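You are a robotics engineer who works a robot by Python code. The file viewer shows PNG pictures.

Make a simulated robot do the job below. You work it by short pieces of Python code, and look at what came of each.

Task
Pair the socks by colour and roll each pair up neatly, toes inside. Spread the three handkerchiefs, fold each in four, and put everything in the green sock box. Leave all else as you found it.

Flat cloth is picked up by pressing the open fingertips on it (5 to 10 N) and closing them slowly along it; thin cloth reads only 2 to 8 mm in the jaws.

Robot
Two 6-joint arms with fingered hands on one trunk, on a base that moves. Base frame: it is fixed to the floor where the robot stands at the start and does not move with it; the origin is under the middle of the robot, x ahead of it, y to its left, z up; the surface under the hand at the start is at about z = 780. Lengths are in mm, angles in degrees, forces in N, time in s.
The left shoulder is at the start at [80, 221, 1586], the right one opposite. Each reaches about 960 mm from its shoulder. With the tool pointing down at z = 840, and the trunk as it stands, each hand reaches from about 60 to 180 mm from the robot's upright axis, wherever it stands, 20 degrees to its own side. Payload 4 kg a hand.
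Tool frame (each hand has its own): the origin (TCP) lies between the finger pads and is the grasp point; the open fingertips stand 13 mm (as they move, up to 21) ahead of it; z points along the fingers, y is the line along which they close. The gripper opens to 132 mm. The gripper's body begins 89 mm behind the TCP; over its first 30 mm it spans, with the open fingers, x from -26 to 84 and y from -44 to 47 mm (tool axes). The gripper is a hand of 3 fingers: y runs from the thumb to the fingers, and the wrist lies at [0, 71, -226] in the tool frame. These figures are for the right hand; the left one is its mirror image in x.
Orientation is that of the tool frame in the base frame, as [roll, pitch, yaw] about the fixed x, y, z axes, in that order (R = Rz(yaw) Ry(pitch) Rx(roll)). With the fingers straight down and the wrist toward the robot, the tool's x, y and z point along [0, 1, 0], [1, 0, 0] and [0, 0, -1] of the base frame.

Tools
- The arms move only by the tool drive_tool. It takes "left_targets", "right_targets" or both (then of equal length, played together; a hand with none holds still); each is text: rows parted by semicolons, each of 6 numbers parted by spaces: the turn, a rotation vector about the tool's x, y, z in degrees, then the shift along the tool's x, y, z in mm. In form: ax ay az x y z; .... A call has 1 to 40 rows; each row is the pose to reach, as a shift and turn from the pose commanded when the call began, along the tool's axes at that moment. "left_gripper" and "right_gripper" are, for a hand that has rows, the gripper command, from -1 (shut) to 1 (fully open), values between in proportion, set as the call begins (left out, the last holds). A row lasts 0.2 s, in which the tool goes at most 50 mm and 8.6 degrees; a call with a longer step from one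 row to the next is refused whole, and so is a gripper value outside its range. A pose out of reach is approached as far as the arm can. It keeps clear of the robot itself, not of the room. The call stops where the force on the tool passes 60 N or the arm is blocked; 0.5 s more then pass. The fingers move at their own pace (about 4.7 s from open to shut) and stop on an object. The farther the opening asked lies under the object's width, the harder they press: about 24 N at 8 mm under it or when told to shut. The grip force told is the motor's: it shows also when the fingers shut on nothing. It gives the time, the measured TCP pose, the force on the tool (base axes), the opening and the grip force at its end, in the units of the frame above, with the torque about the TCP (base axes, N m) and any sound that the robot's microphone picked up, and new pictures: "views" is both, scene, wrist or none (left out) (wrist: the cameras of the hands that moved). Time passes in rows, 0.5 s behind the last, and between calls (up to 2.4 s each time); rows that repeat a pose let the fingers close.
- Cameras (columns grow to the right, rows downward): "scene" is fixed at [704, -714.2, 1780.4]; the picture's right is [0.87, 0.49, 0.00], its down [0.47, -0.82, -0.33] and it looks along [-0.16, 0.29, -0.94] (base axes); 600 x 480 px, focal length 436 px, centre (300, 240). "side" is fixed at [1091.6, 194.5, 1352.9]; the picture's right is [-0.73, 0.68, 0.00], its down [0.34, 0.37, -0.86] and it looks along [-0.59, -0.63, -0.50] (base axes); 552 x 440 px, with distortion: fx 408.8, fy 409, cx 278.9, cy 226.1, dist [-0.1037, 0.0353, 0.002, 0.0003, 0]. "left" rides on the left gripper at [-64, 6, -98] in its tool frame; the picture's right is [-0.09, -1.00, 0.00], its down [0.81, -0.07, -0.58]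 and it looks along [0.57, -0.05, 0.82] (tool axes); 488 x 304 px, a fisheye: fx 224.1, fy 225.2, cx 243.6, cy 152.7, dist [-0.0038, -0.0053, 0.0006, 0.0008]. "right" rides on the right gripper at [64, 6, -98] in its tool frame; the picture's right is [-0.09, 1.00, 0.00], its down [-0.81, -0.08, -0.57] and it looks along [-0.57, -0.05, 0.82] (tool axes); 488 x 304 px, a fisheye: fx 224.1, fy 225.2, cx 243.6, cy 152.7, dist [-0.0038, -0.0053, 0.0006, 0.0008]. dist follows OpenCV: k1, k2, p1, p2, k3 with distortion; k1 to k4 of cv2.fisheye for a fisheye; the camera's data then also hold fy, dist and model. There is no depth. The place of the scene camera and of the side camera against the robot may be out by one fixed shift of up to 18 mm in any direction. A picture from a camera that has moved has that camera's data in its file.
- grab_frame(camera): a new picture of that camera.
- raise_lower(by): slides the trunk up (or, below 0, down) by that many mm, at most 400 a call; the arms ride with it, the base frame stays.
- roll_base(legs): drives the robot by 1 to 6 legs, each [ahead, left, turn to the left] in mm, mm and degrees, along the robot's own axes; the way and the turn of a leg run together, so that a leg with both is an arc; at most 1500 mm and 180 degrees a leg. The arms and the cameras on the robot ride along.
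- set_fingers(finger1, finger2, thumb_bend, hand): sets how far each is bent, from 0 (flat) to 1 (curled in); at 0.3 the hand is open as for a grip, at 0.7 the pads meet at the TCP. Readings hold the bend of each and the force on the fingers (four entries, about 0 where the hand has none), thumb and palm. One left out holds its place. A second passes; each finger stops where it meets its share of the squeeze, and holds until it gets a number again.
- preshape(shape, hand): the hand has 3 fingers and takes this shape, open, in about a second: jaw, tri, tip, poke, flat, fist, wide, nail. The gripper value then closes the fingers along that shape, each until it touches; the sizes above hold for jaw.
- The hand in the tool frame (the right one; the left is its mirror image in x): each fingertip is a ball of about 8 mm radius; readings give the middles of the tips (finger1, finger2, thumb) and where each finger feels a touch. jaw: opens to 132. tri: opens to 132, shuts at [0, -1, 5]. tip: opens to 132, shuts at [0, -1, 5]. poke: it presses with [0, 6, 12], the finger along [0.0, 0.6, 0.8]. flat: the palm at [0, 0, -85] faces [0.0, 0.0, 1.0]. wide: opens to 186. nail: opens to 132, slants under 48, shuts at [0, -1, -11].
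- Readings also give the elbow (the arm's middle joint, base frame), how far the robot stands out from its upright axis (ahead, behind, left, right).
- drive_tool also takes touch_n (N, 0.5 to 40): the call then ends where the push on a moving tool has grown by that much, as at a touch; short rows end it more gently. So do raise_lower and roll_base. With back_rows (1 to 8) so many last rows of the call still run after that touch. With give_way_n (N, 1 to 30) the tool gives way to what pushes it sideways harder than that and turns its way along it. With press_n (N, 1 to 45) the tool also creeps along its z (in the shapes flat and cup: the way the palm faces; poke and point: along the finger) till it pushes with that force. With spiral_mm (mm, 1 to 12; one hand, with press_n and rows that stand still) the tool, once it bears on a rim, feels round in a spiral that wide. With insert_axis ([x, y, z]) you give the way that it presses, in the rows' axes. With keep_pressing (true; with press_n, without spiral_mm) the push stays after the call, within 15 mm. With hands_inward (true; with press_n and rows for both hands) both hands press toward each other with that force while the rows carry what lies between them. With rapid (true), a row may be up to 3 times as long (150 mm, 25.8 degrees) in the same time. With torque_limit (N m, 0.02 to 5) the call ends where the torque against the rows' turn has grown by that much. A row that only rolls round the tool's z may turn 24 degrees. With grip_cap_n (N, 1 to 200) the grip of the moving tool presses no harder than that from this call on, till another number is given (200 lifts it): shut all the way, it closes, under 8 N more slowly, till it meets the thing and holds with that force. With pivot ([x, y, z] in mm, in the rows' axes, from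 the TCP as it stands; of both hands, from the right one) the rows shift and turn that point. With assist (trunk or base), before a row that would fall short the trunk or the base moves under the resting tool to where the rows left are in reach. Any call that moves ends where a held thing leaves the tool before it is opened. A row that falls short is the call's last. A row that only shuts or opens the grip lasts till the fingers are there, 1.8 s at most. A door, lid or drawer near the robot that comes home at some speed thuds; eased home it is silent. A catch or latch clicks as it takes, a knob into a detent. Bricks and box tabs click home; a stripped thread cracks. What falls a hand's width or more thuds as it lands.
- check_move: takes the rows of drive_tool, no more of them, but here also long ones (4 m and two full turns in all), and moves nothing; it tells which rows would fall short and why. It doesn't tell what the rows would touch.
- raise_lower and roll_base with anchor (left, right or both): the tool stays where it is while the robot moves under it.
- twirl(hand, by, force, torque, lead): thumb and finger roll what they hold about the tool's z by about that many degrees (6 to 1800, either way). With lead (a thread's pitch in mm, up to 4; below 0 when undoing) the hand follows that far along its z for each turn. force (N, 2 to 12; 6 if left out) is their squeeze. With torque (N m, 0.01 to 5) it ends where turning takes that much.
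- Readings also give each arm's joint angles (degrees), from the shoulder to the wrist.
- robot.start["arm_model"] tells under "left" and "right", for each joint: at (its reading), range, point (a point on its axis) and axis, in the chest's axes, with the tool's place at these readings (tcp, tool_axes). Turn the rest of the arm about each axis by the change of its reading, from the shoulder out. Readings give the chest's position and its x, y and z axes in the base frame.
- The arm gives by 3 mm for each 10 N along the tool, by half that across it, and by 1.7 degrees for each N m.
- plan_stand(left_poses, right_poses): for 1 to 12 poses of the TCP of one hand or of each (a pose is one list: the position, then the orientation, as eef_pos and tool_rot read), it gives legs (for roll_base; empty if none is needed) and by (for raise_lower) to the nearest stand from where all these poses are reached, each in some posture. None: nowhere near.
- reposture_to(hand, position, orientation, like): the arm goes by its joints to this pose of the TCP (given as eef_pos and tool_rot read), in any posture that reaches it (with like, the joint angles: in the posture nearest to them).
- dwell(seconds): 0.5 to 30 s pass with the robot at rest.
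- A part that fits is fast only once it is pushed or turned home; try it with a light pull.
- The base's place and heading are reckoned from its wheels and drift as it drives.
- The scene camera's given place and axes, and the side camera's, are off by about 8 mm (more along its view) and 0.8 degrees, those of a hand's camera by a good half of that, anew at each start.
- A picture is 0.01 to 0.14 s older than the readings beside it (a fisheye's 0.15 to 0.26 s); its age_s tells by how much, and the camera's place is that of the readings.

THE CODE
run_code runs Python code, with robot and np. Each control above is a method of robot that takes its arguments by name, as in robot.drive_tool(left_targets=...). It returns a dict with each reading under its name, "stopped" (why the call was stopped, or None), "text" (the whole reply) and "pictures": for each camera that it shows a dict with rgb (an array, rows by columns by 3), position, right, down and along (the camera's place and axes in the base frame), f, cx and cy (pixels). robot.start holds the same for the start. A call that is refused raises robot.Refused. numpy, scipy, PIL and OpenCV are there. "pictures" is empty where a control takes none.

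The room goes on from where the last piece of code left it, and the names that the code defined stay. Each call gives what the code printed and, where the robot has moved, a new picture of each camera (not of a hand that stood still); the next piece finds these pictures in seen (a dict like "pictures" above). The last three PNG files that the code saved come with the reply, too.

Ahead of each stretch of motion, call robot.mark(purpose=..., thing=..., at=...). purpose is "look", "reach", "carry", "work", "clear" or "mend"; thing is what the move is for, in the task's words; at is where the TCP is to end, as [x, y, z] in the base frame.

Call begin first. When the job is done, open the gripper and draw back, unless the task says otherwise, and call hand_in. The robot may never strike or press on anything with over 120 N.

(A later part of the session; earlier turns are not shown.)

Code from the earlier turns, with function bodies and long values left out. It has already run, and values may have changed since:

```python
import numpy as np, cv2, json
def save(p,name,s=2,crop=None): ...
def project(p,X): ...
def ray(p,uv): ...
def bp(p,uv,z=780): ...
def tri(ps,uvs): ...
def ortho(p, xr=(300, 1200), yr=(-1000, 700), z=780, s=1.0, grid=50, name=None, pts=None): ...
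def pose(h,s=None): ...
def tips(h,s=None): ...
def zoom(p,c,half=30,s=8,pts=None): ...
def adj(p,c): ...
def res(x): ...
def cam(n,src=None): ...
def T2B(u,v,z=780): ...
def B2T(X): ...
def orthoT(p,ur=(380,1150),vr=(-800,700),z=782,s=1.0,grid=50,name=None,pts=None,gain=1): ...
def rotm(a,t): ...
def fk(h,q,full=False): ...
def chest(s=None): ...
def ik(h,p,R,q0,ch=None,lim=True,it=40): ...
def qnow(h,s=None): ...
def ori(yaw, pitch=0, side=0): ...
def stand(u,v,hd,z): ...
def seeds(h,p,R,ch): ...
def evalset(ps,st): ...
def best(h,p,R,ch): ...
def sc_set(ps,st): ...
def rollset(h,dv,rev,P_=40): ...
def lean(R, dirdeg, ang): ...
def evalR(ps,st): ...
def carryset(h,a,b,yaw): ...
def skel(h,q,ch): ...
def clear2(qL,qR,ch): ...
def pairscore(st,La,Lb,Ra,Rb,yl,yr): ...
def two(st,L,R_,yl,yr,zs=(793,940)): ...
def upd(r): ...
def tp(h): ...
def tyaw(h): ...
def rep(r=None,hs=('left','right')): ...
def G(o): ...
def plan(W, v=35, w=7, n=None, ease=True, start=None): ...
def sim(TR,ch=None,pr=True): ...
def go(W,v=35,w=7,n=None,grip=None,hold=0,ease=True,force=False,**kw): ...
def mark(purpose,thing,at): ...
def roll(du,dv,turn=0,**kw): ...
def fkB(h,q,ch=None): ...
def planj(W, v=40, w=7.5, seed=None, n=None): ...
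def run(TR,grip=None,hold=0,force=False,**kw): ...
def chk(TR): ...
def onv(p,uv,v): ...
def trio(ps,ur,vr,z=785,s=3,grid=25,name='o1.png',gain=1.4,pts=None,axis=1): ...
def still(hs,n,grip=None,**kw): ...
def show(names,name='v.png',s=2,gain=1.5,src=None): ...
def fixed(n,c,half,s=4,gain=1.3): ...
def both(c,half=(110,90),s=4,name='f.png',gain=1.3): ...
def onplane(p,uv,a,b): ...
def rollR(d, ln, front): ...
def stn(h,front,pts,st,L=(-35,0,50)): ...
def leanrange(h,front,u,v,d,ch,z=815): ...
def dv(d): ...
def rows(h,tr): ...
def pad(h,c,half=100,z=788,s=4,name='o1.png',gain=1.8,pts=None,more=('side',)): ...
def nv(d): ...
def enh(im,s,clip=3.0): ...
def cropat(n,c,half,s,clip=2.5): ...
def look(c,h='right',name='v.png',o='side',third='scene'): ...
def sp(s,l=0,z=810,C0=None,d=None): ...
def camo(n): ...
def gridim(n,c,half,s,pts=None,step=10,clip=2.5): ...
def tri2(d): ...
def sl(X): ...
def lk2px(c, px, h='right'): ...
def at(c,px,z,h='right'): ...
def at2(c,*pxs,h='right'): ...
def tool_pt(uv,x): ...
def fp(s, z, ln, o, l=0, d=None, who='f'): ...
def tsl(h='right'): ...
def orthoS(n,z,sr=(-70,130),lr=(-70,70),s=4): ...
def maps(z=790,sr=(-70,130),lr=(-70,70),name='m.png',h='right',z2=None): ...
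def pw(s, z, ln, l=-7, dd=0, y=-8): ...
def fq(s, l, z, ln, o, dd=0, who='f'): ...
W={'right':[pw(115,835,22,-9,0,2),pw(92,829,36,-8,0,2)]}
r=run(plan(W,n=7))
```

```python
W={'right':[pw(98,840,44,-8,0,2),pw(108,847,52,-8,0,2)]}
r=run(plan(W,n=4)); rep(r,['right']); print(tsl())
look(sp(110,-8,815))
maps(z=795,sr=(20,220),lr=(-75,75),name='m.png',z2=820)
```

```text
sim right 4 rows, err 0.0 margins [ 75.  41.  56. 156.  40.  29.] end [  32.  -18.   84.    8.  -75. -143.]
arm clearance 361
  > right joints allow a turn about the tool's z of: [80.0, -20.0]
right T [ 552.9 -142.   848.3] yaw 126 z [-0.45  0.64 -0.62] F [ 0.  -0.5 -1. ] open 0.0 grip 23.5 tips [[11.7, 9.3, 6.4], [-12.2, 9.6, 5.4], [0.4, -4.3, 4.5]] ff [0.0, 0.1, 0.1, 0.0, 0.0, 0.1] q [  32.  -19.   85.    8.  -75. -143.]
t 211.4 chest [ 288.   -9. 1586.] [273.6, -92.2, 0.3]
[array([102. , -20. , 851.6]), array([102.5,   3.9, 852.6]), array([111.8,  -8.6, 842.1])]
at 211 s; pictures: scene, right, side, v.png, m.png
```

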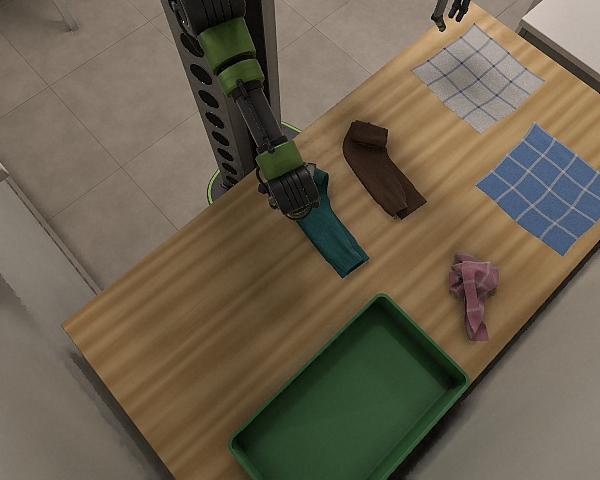

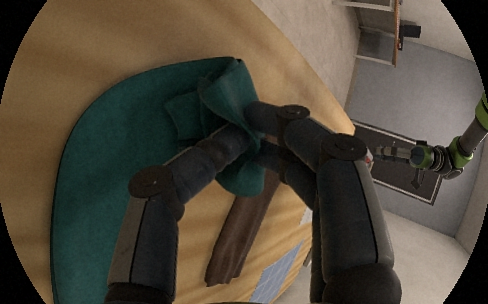

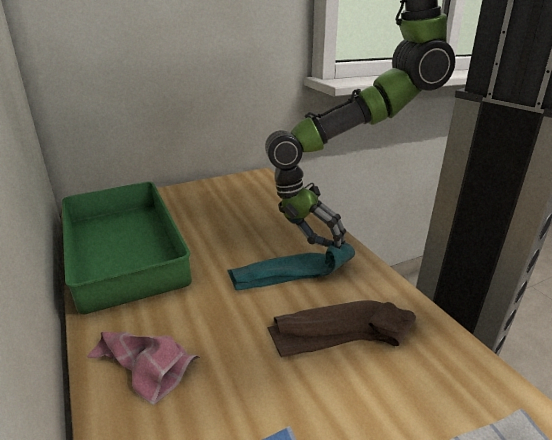

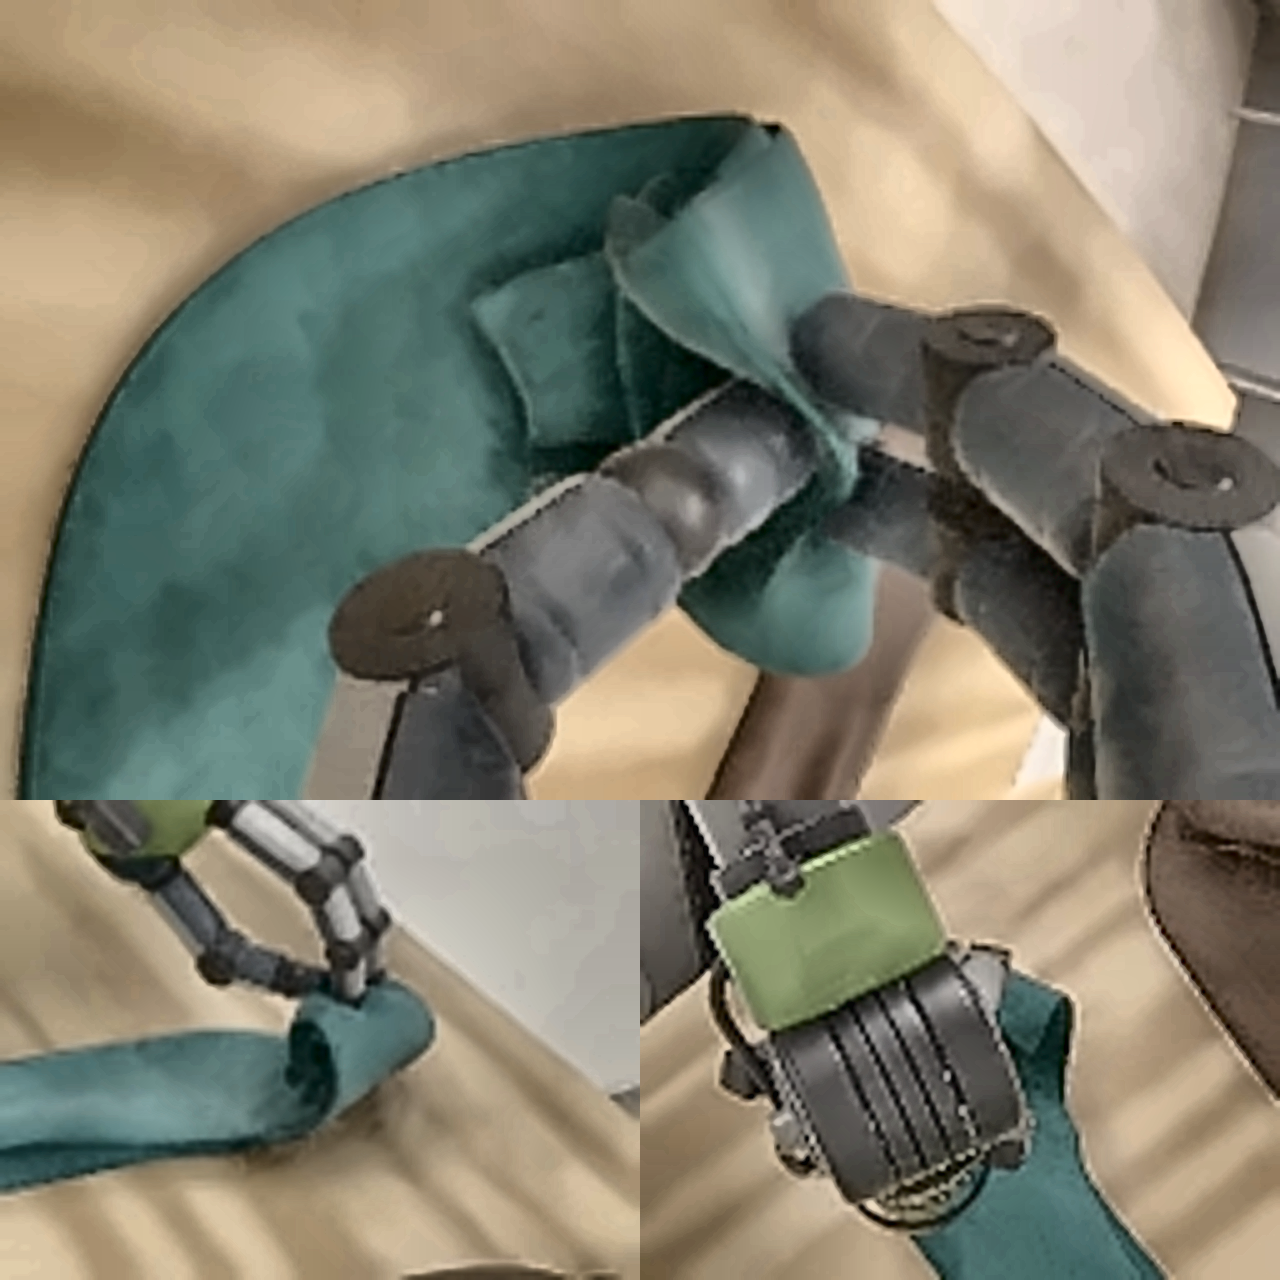

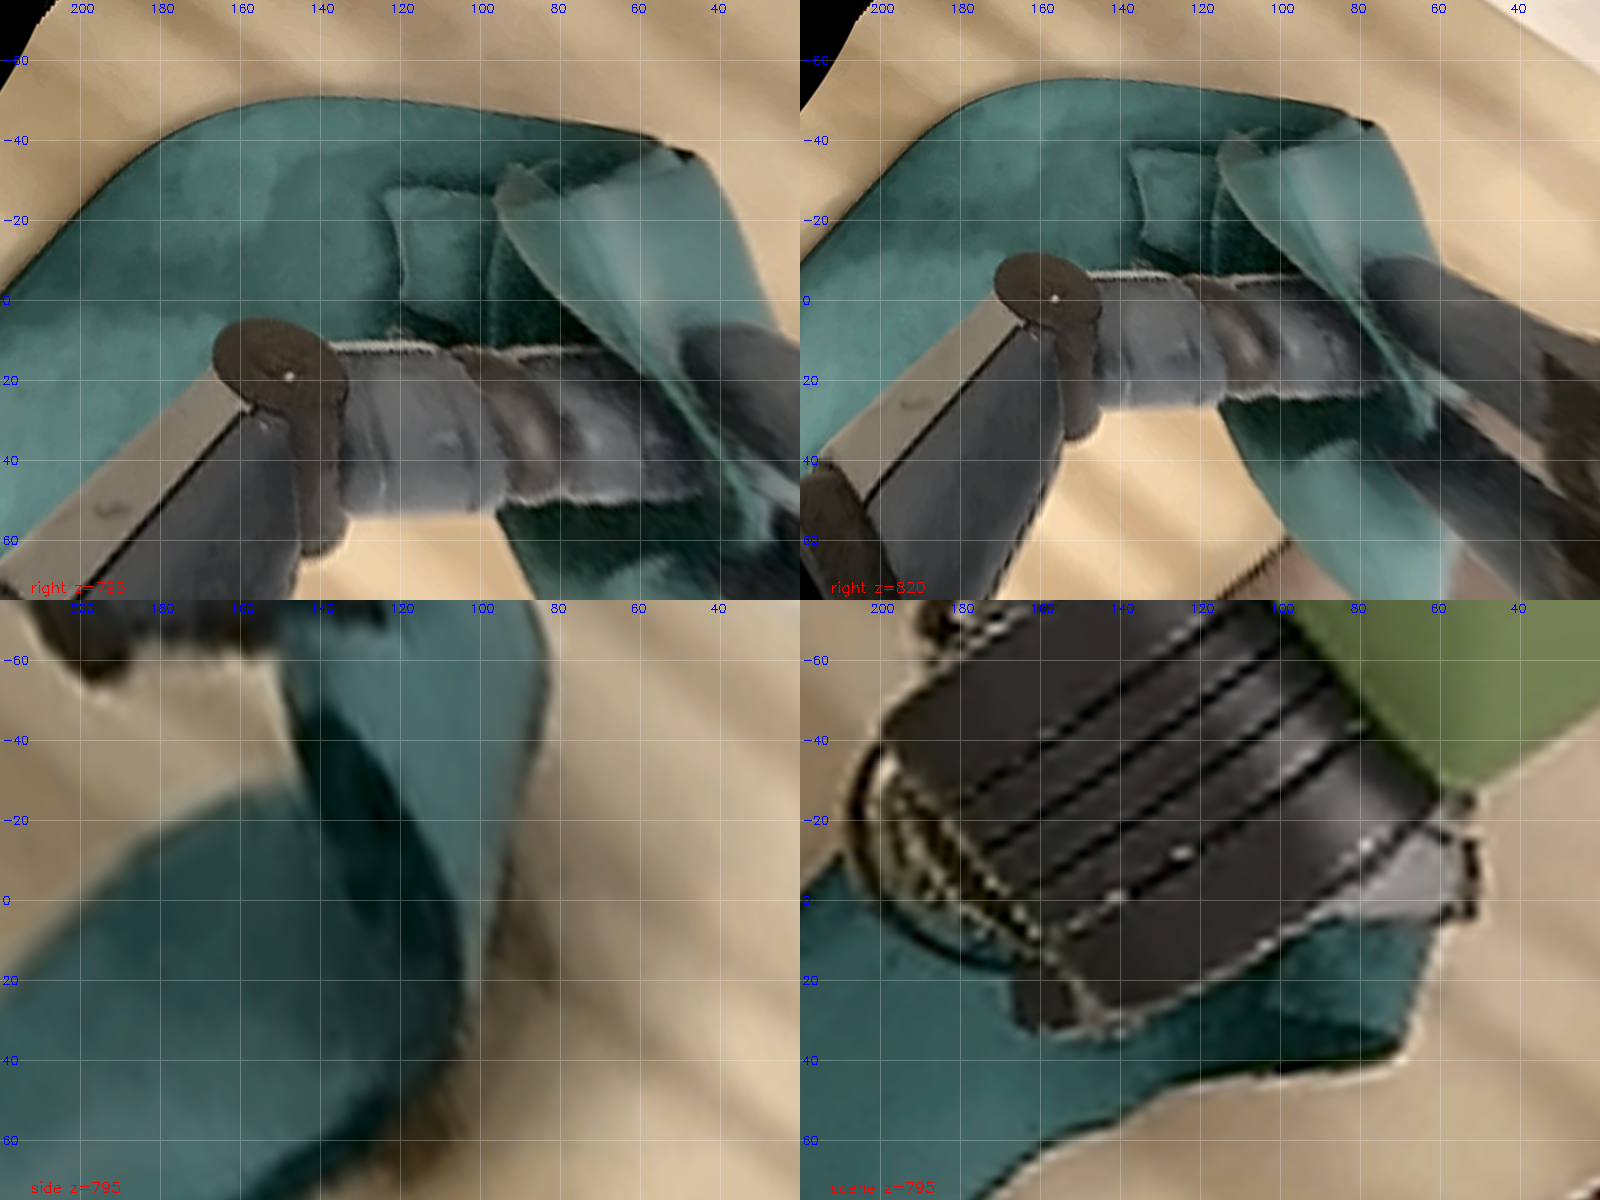

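```python
mark('work','teal socks',sp(145,-2,846))
W={'right':[pw(126,849,56,-5,4,2),pw(143,845,58,-2,8,2)]}
r=run(plan(W,n=5)); rep(r,['right']); print(tsl())
look(sp(130,-4,815))
maps(z=795,sr=(40,240),lr=(-75,75),name='m.png',z2=820)
```

```text
sim right 5 rows, err 0.2 margins [ 73.  48.  64. 155.  35.  19.] end [  34.   -9.   73.    9.  -80. -153.]
arm clearance 364
  > right joints allow a turn about the tool's z of: [100.0, -10.0]
right T [ 579.4 -167.2  845.8] yaw 133 z [-0.58  0.62 -0.53] F [ 0.2 -0.6 -2.2] open 0.0 grip 24.0 tips [[11.7, 9.3, 6.4], [-12.2, 9.6, 5.4], [0.4, -4.3, 4.5]] ff [0.1, 0.0, 0.0, 0.1, 0.0, 0.1] q [  34.   -9.   73.    9.  -80. -153.]
t 213.0 chest [ 288.   -9. 1586.] [273.5, -92.2, 0.3]
[array([139.8, -14. , 850.3]), array([137.2,   9.8, 851. ]), array([147. ,  -1.6, 839.8])]
at 213 s; pictures: scene, right, side, v.png, m.png
```

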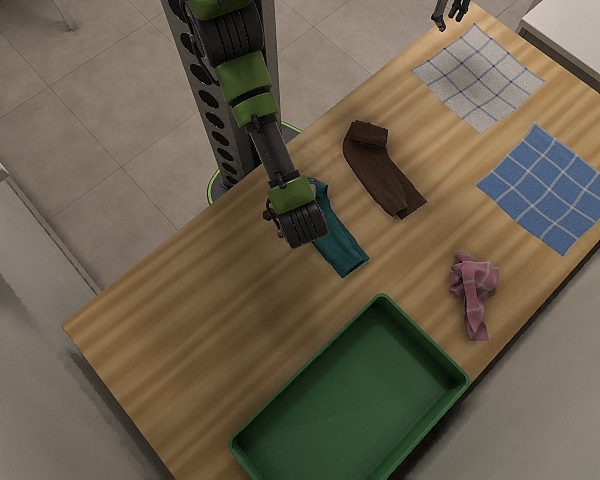

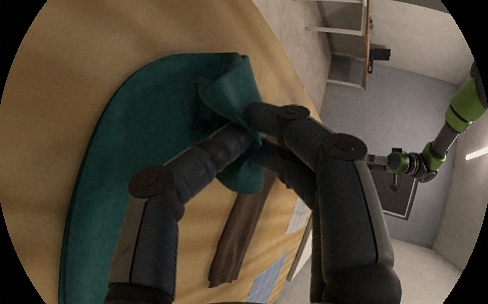

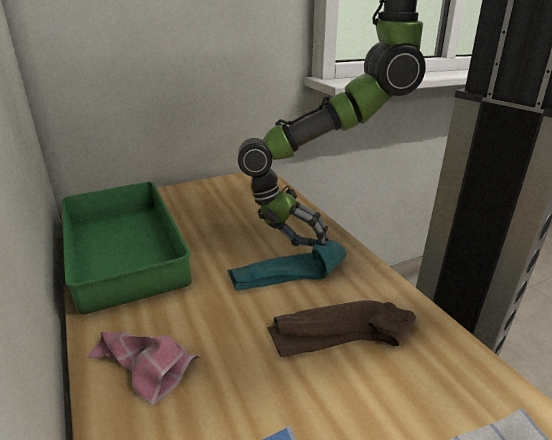

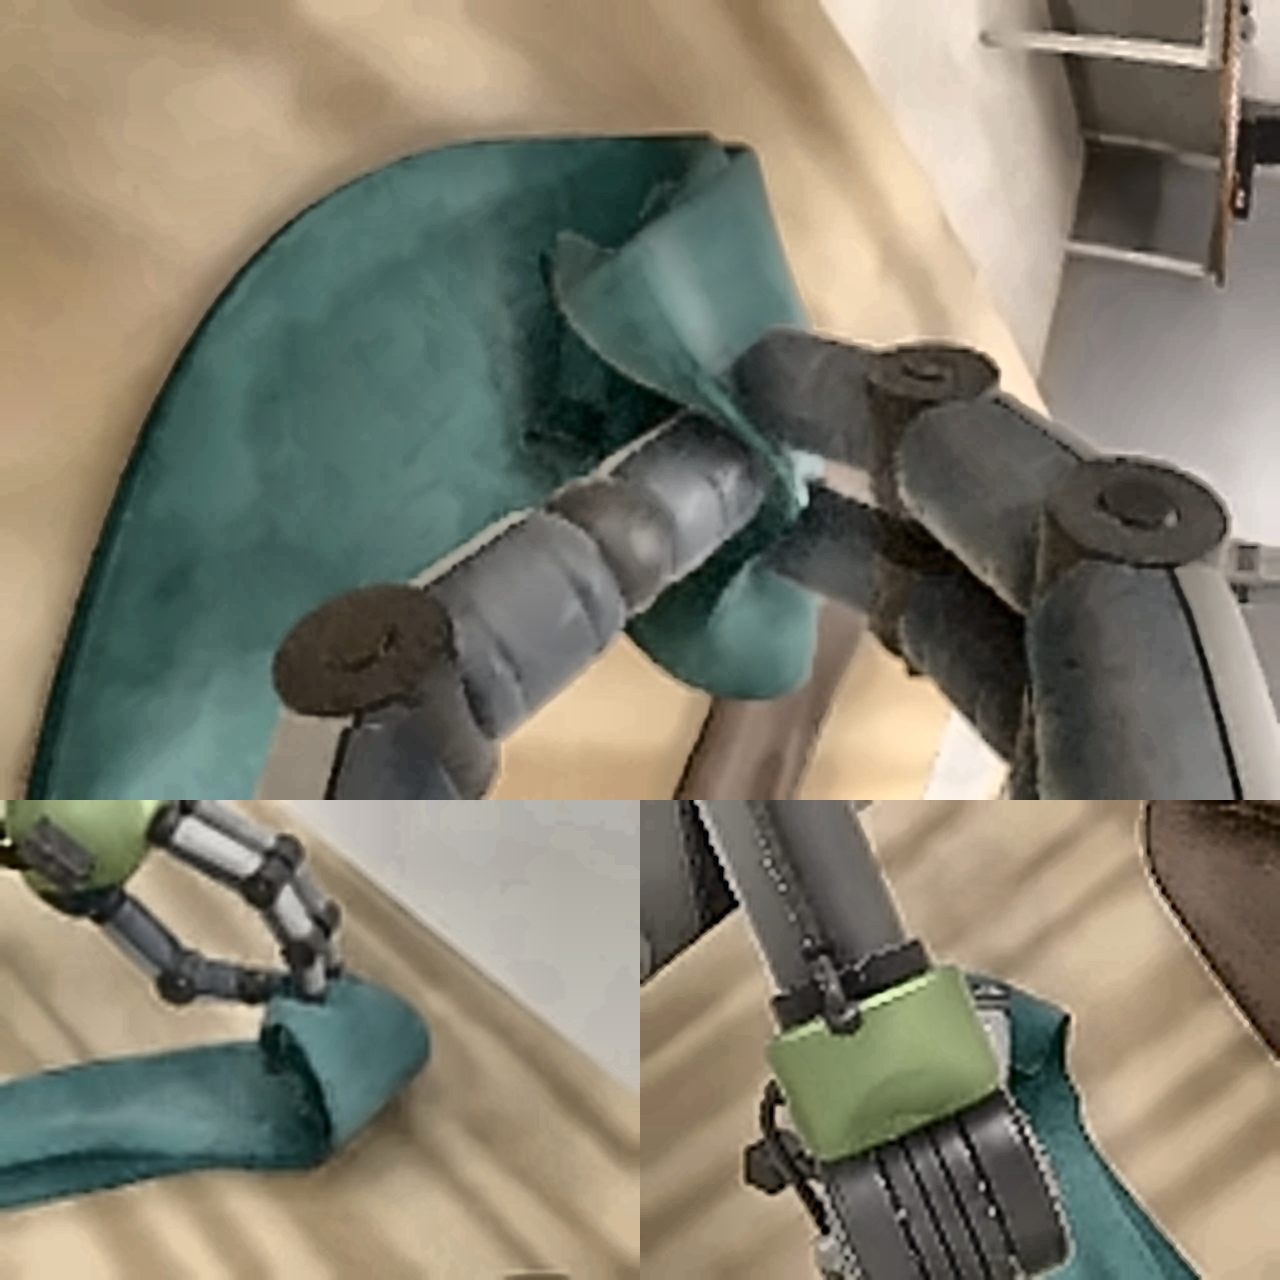

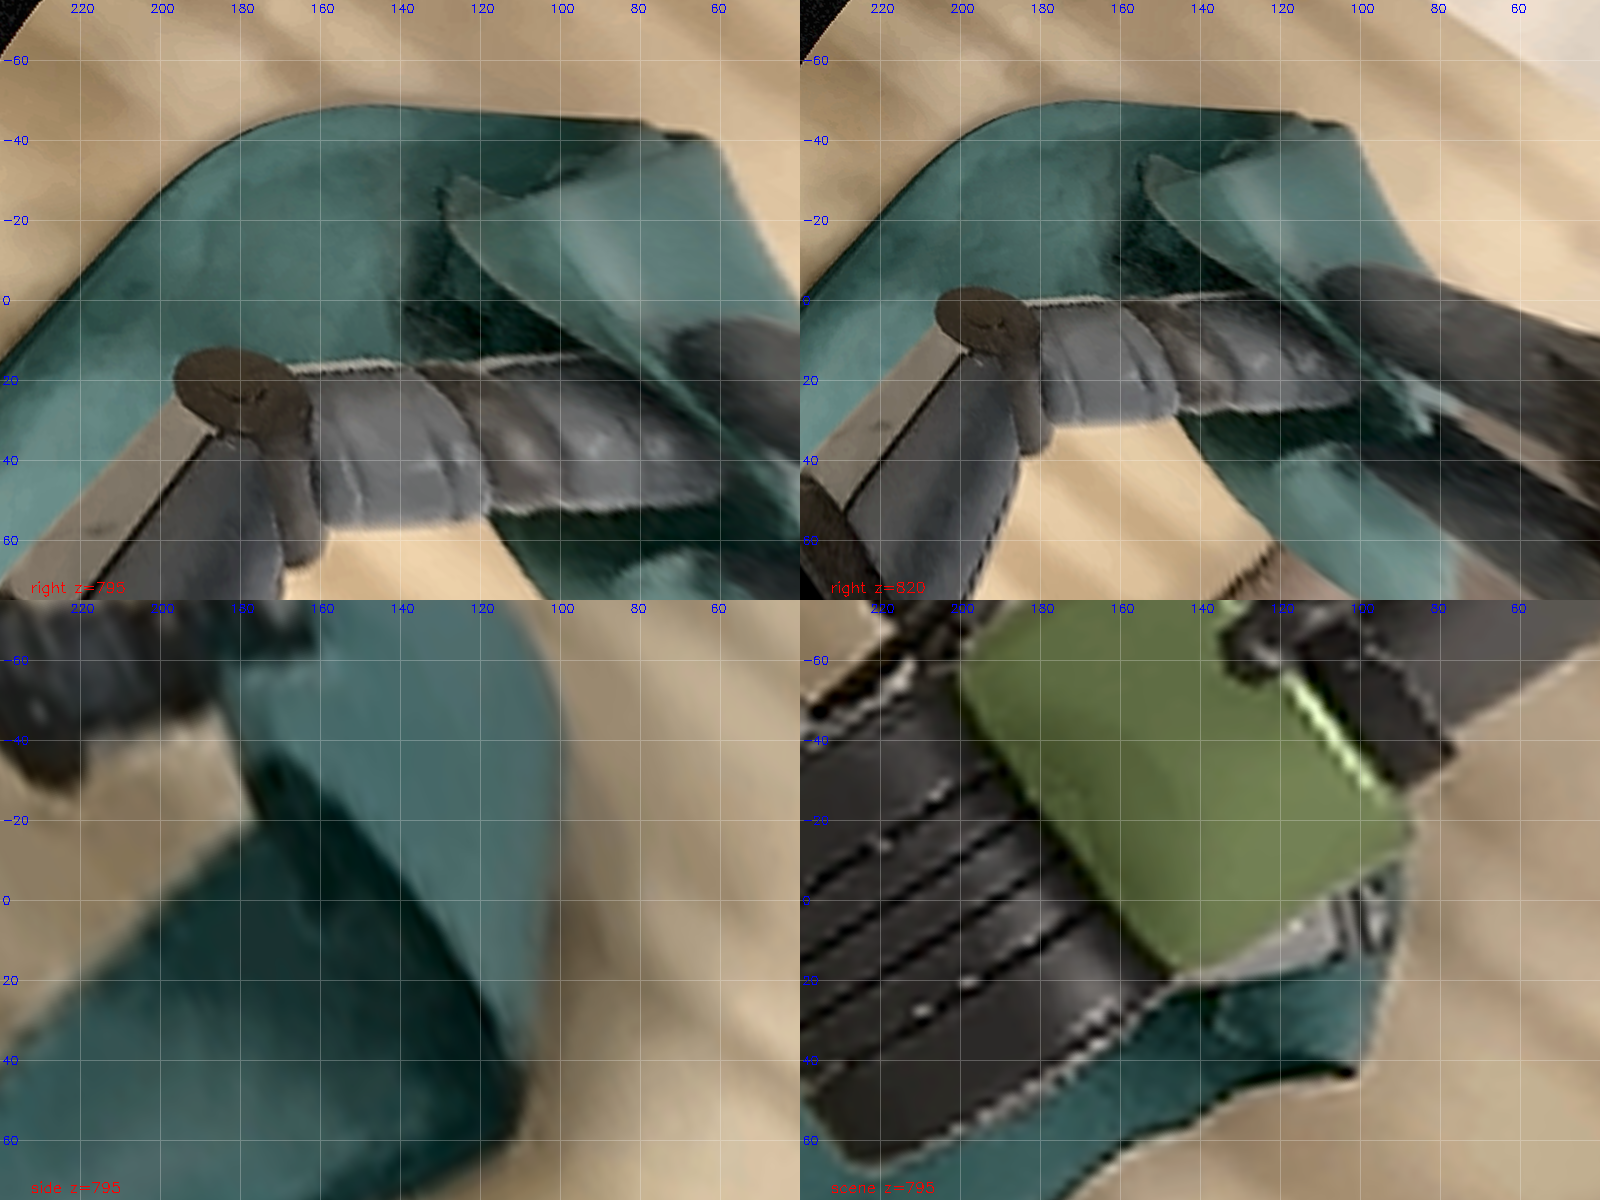

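```python
W={'right':[pw(152,835,58,0,11,2),pw(166,830,58,4,14,2),pw(176,821,56,7,17,2)]}
r=run(plan(W,n=6)); rep(r,['right']); print(tsl())
look(sp(150,0,805))
maps(z=795,sr=(60,260),lr=(-65,85),name='m.png',z2=815)
```

```text
sim right 6 rows, err 0.2 margins [ 73.  58.  59. 155.  36.  12.] end [  32.   -1.   61.    6.  -75. -160.]
arm clearance 399
  > right joints allow a turn about the tool's z of: [70.0, -10.0]
right T [ 604.9 -188.   821.6] yaw 142 z [-0.65  0.52 -0.55] F [ 0.1 -0.6 -1.6] open 0.0 grip 24.1 tips [[11.7, 9.3, 6.4], [-12.2, 9.6, 5.4], [0.4, -4.3, 4.5]] ff [0.1, 0.0, 0.0, 0.0, 0.1, 0.1] q [  32.   -2.   62.    6.  -75. -160.]
t 214.6 chest [ 288.   -9. 1586.] [273.5, -92.2, 0.3]
[array([173.5,  -6.2, 825.8]), array([167.3,  16.9, 826.6]), array([179. ,   7.3, 815.5])]
at 215 s; pictures: scene, right, side, v.png, m.png
```

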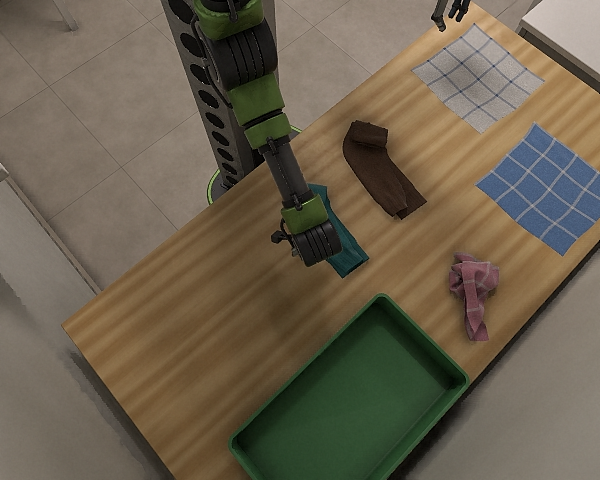

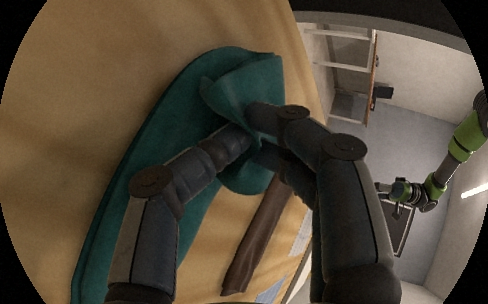

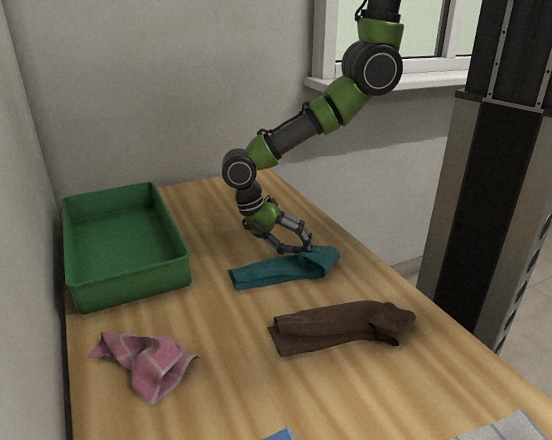

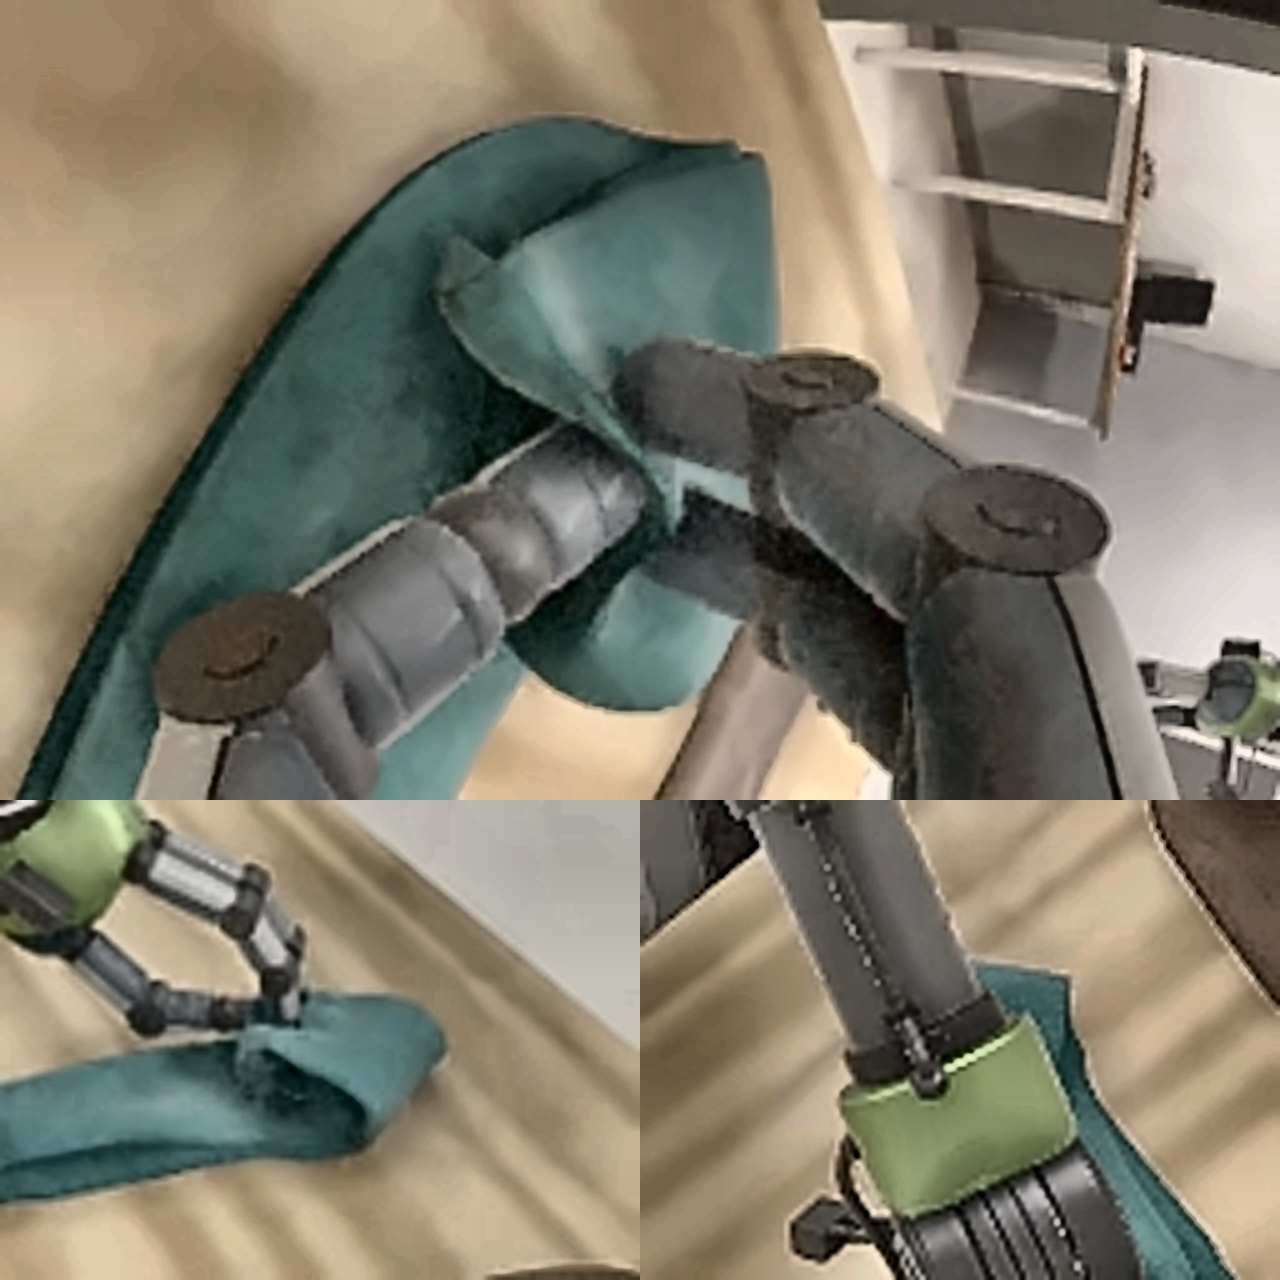

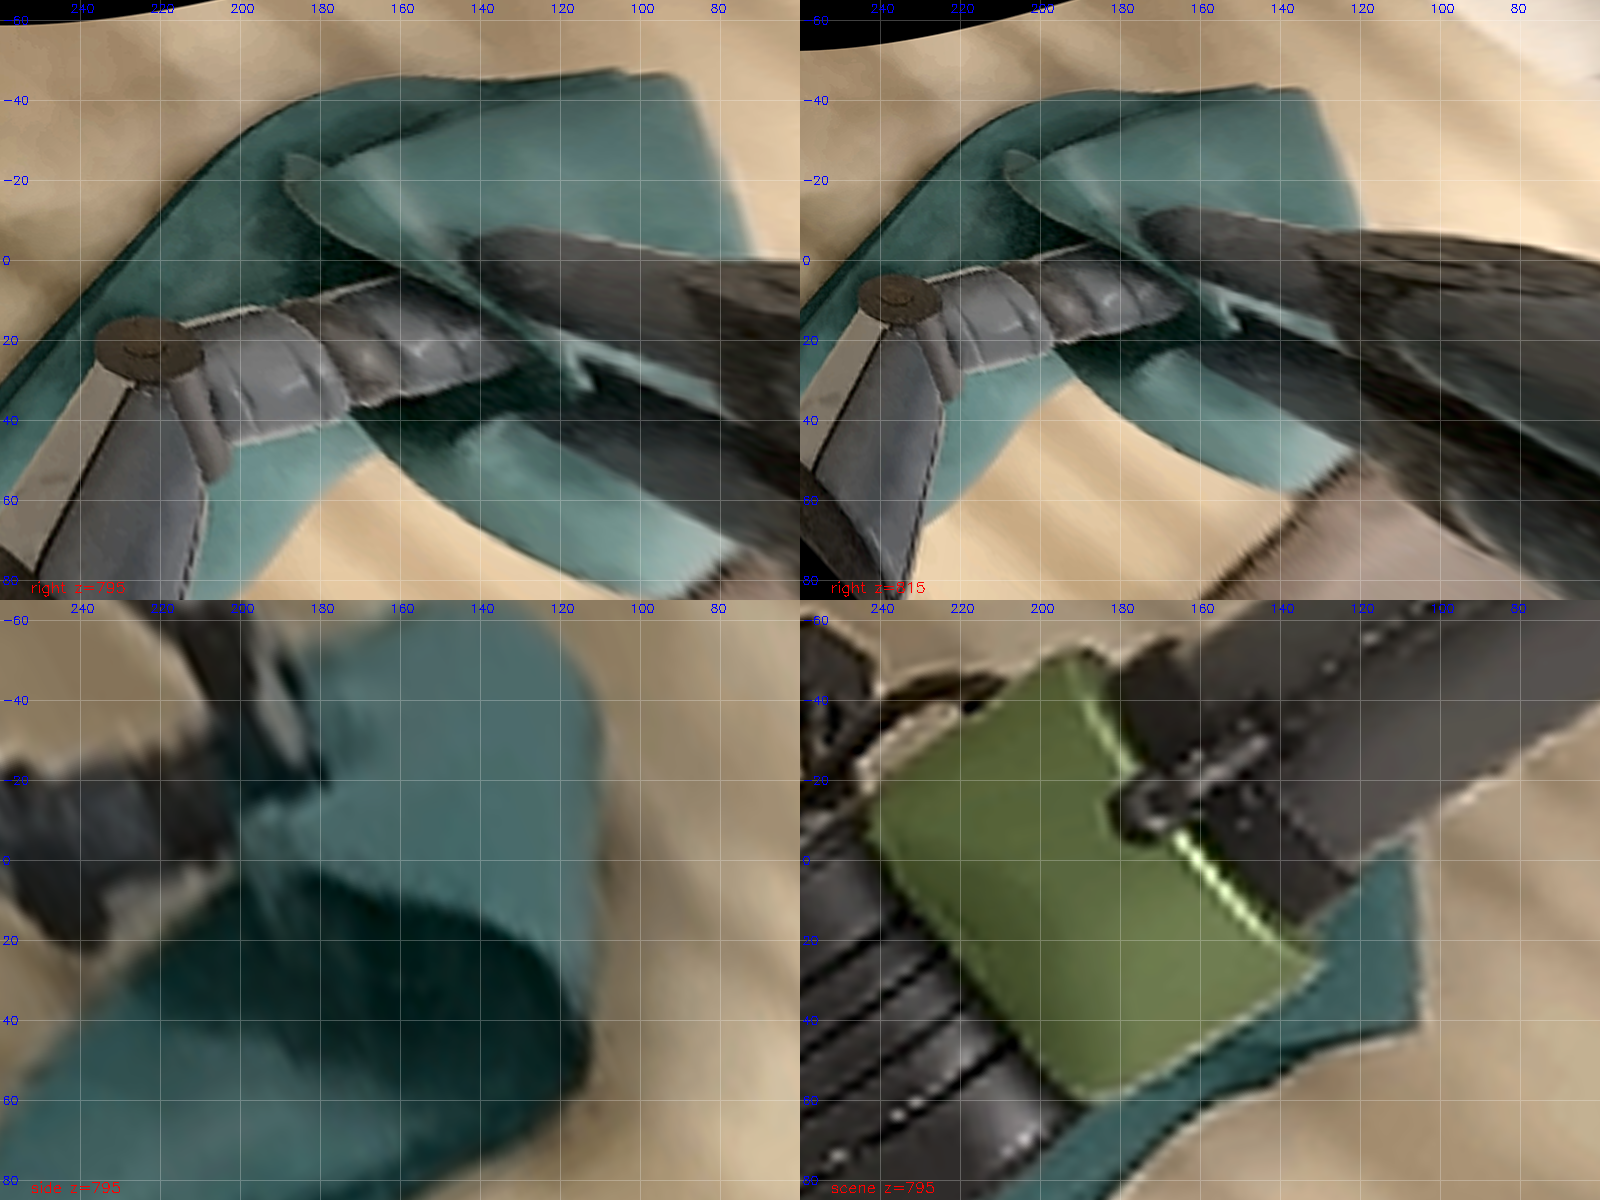

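```python
mark('work','teal socks',sp(132,-4,816))
W={'right':[pw(173,814,50,6,15,2),pw(152,814,48,0,9,2),pw(130,816,48,-4,4,2)]}
r=run(plan(W,n=8)); rep(r,['right']); print(tsl())
look(sp(120,0,805))
maps(z=795,sr=(20,220),lr=(-70,80),name='m.png',z2=815)
```

```text
sim right 8 rows, err 0.3 margins [ 75.  51.  60. 158.  41.  13.] end [  30.  -15.   77.    5.  -69. -145.]
arm clearance 375
  > right joints allow a turn about the tool's z of: [120.0, -20.0]
right T [ 568.4 -157.3  817.5] yaw 129 z [-0.47  0.57 -0.67] F [ 0.4 -0.5 -1.2] open 0.0 grip 24.0 tips [[11.7, 9.3, 6.4], [-11.3, 9.2, 5.2], [0.4, -4.3, 4.5]] ff [0.0, 0.0, 0.0, 0.0, 0.0, 0.1] q [  30.  -15.   78.    5.  -69. -145.]
t 216.9 chest [ 287.   -9. 1586.] [273.5, -92.2, 0.3]
[array([124. , -16.8, 820.1]), array([123.3,   6.2, 820.8]), array([133.7,  -4.7, 811.3])]
at 217 s; pictures: scene, right, side, v.png, m.png
```

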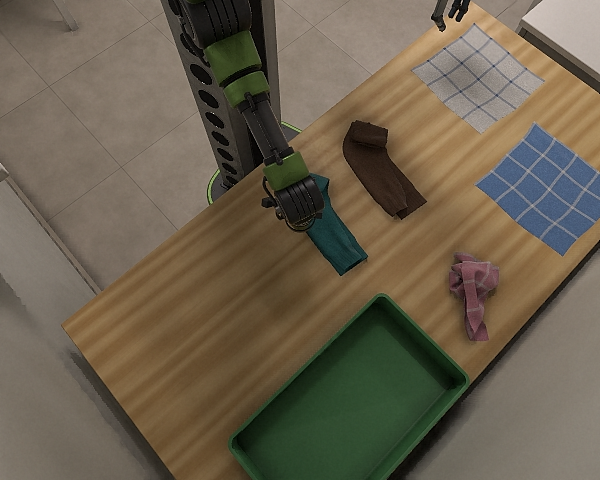

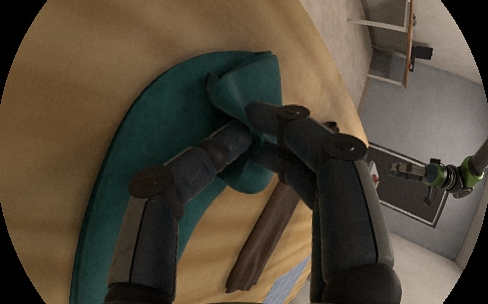

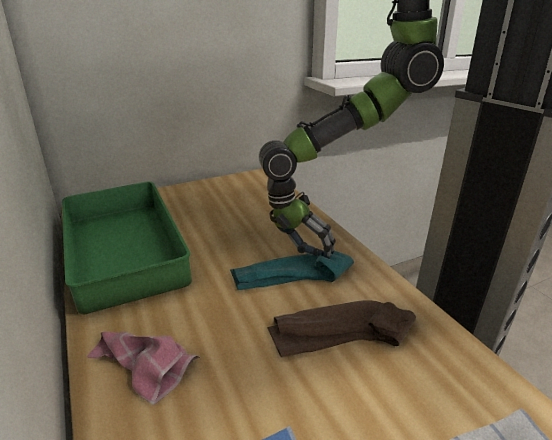

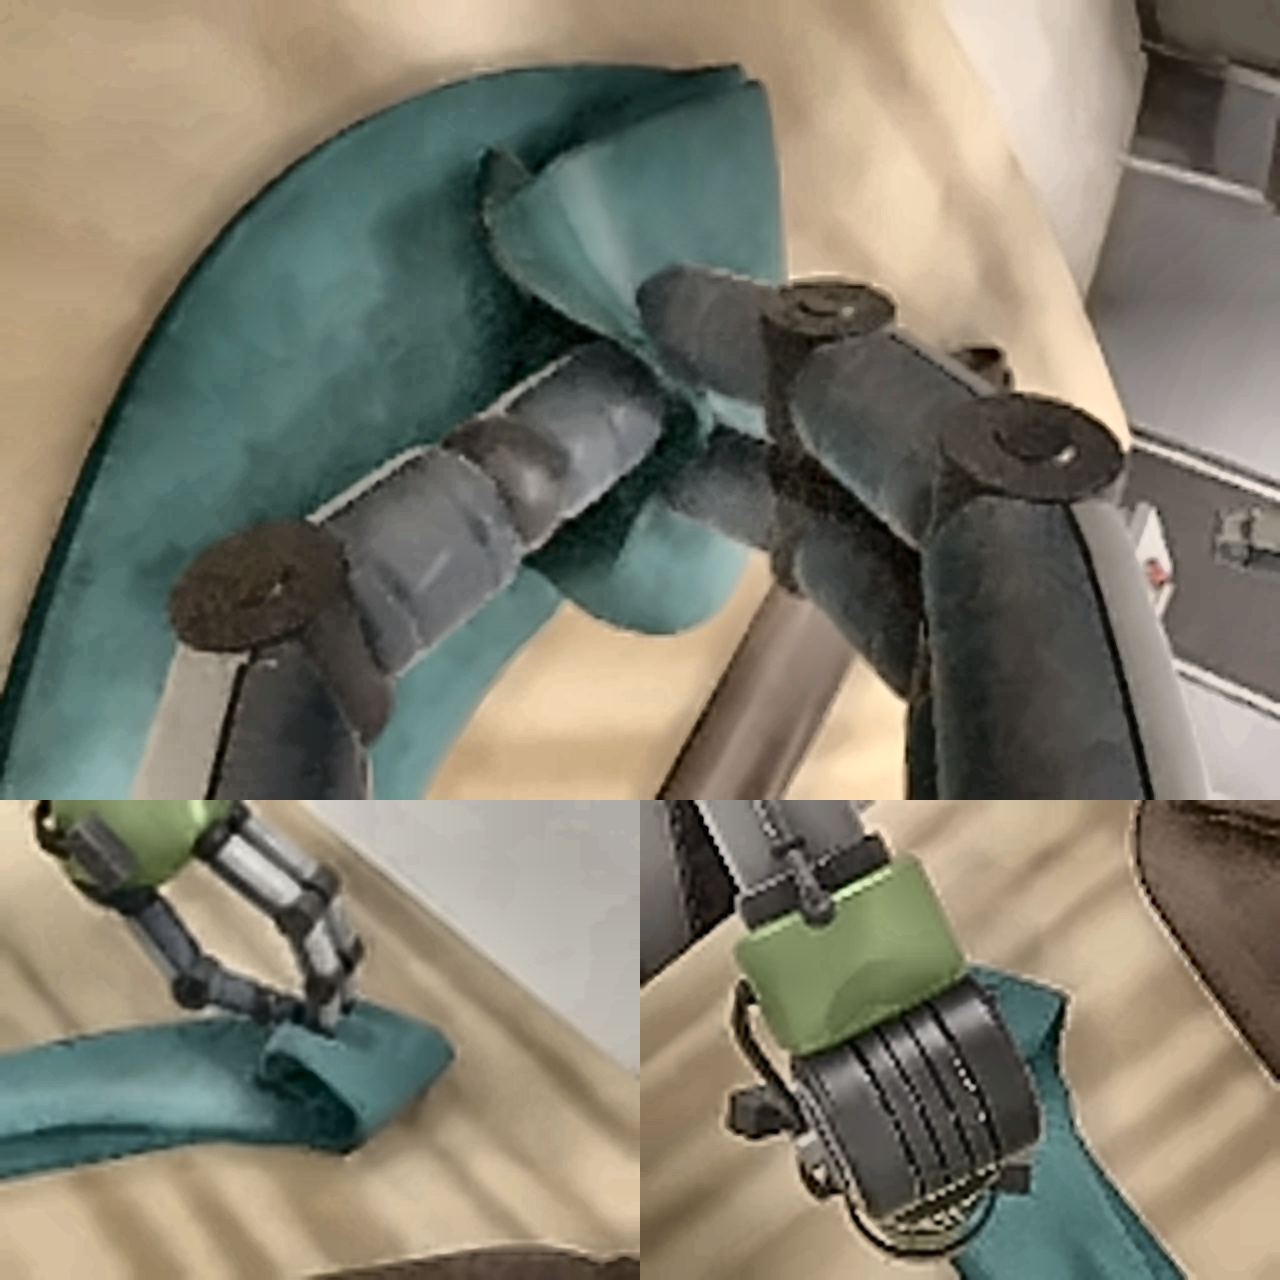

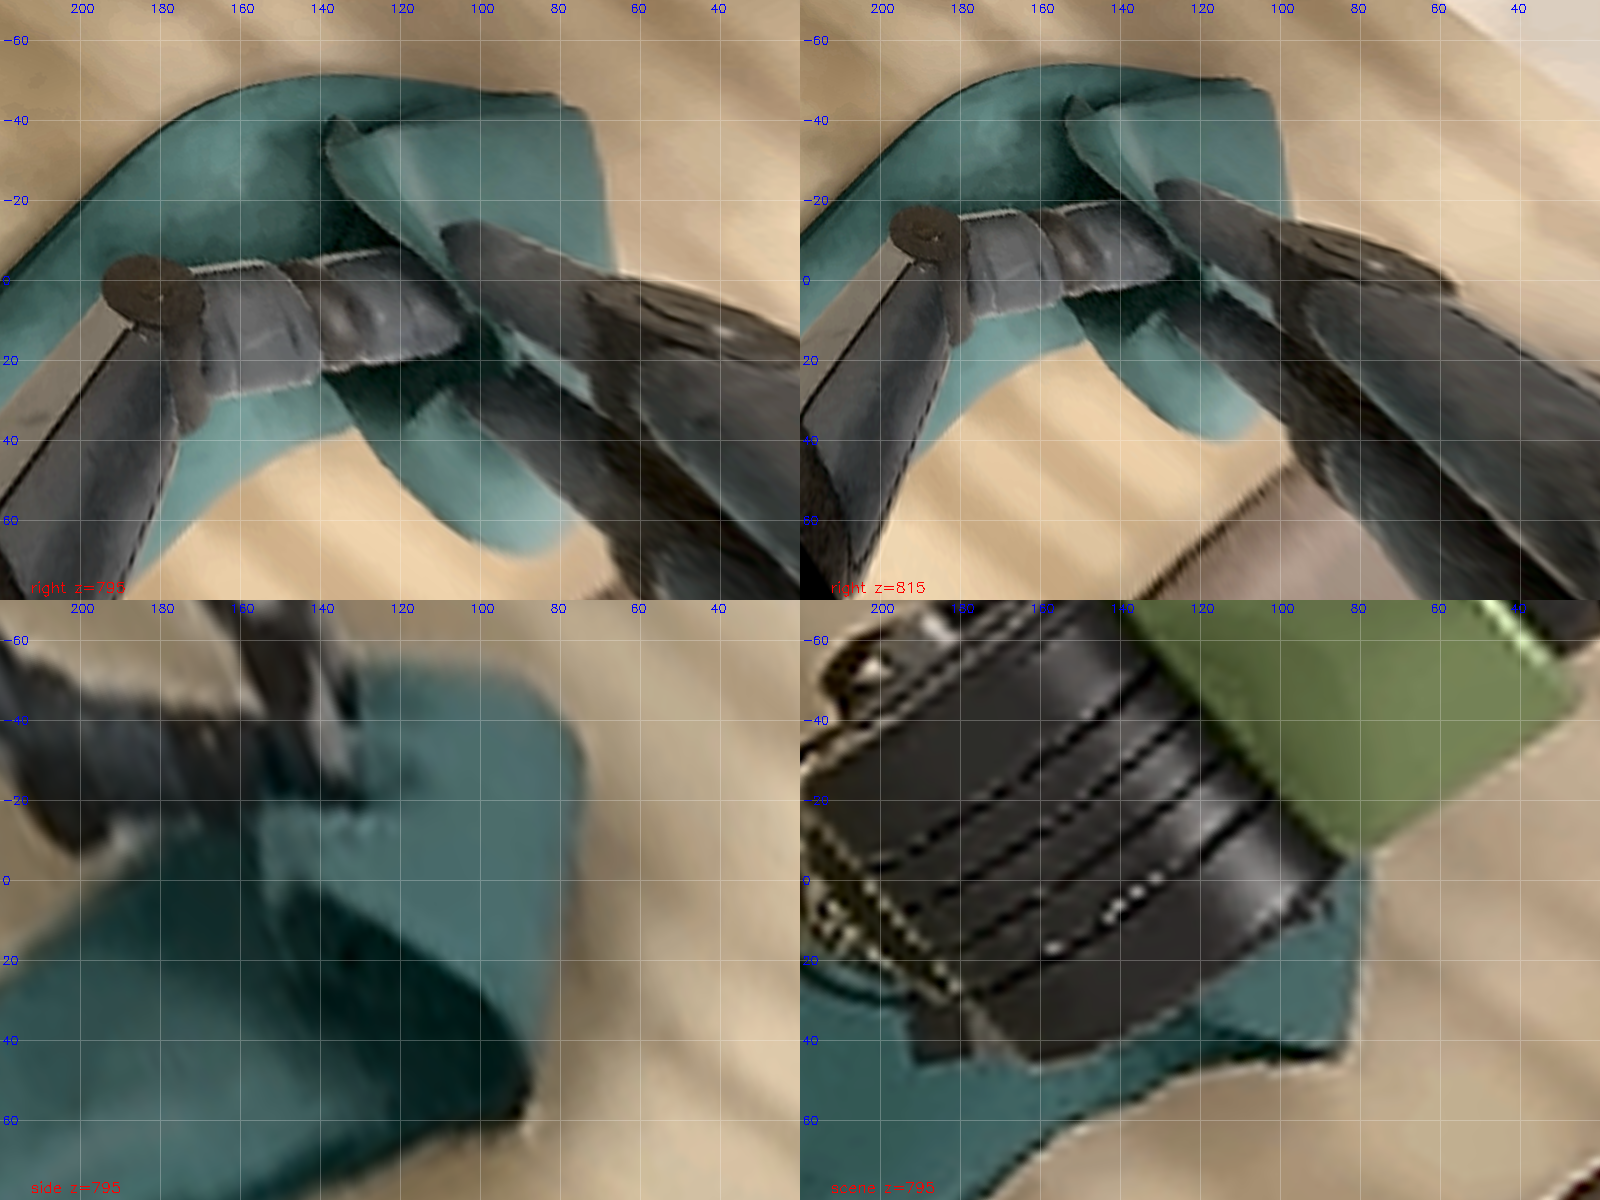

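```python
mark('clear','teal socks',sp(140,-4,822))
W={'right':[fq(123,-5,817,38,-6,4),fq(122,-5,813,20,8,4),fq(121,-5,811,2,20,4),fq(120,-5,811,-8,28,4)]}
r=run(plan(W,n=9),grip={'right':30}); rep(r,['right']); print(tsl())
look(sp(115,-4,805),name='v0.png')
mark('reach','teal socks',sp(95,-6,845))
W={'right':[fq(117,-5,828,-8,30,3),fq(98,-5,838,-10,30,1),fq(74,-4,836,-12,30,0)]}
r=run(plan(W,n=5)); rep(r,['right']); print(tsl())
look(sp(115,-4,805))
maps(z=790,sr=(20,220),lr=(-70,80),name='m.png',z2=812)
```

```text
sim right 9 rows, err 0.2 margins [ 70.  37.  56. 117.  35.  30.] end [-37. -27.  87. -47. -80. -59.]
arm clearance 369
  > right joints allow a turn about the tool's z of: [190.0, -60.0]
right T [ 574.  -162.6  819.3] yaw 129 z [ 0.09 -0.1  -0.99] F [-0.7  0.5 -0.1] open 29.7 grip 0.0 tips [[12.3, 22.8, 4.9], [-11.7, 22.2, 5.7], [0.3, -24.2, 4.0]] ff [0.0, 0.0, 0.0, 0.1, 0.1, 0.0] q [-37. -27.  88. -47. -80. -58.]
t 219.2 chest [ 287.   -9. 1586.] [273.6, -92.2, 0.3]
[array([120.7, -16.6, 811.2]), array([119.6,   7.4, 810.7]), array([166.1,  -1.2, 818.7])]
sim right 5 rows, err 0.1 margins [ 52.  38.  55. 117.  15. 112.] end [ -55.  -24.   90.  -40. -100.  -48.]
arm clearance 340
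  > right joints allow a turn about the tool's z of: [230.0, -90.0]
right T [ 546.5 -125.5  845.4] yaw 125 z [ 0.12 -0.17 -0.98] F [0.4 0.2 0.2] open 30.4 grip 0.0 tips [[12.3, 22.8, 4.9], [-12.4, 22.8, 5.4], [0.3, -24.2, 4.0]] ff [0.1, 0.0, 0.1, 0.0, 0.1, 0.1] q [ -56.  -24.   90.  -40. -101.  -47.]
t 220.7 chest [ 287.   -9. 1586.] [273.5, -92.2, 0.3]
[array([ 74.2, -16.2, 835.8]), array([ 74.4,   8.5, 835.3]), array([120. ,  -4.4, 846.6])]
at 221 s; pictures: scene, right, side, v0.png, v.png, m.png
```

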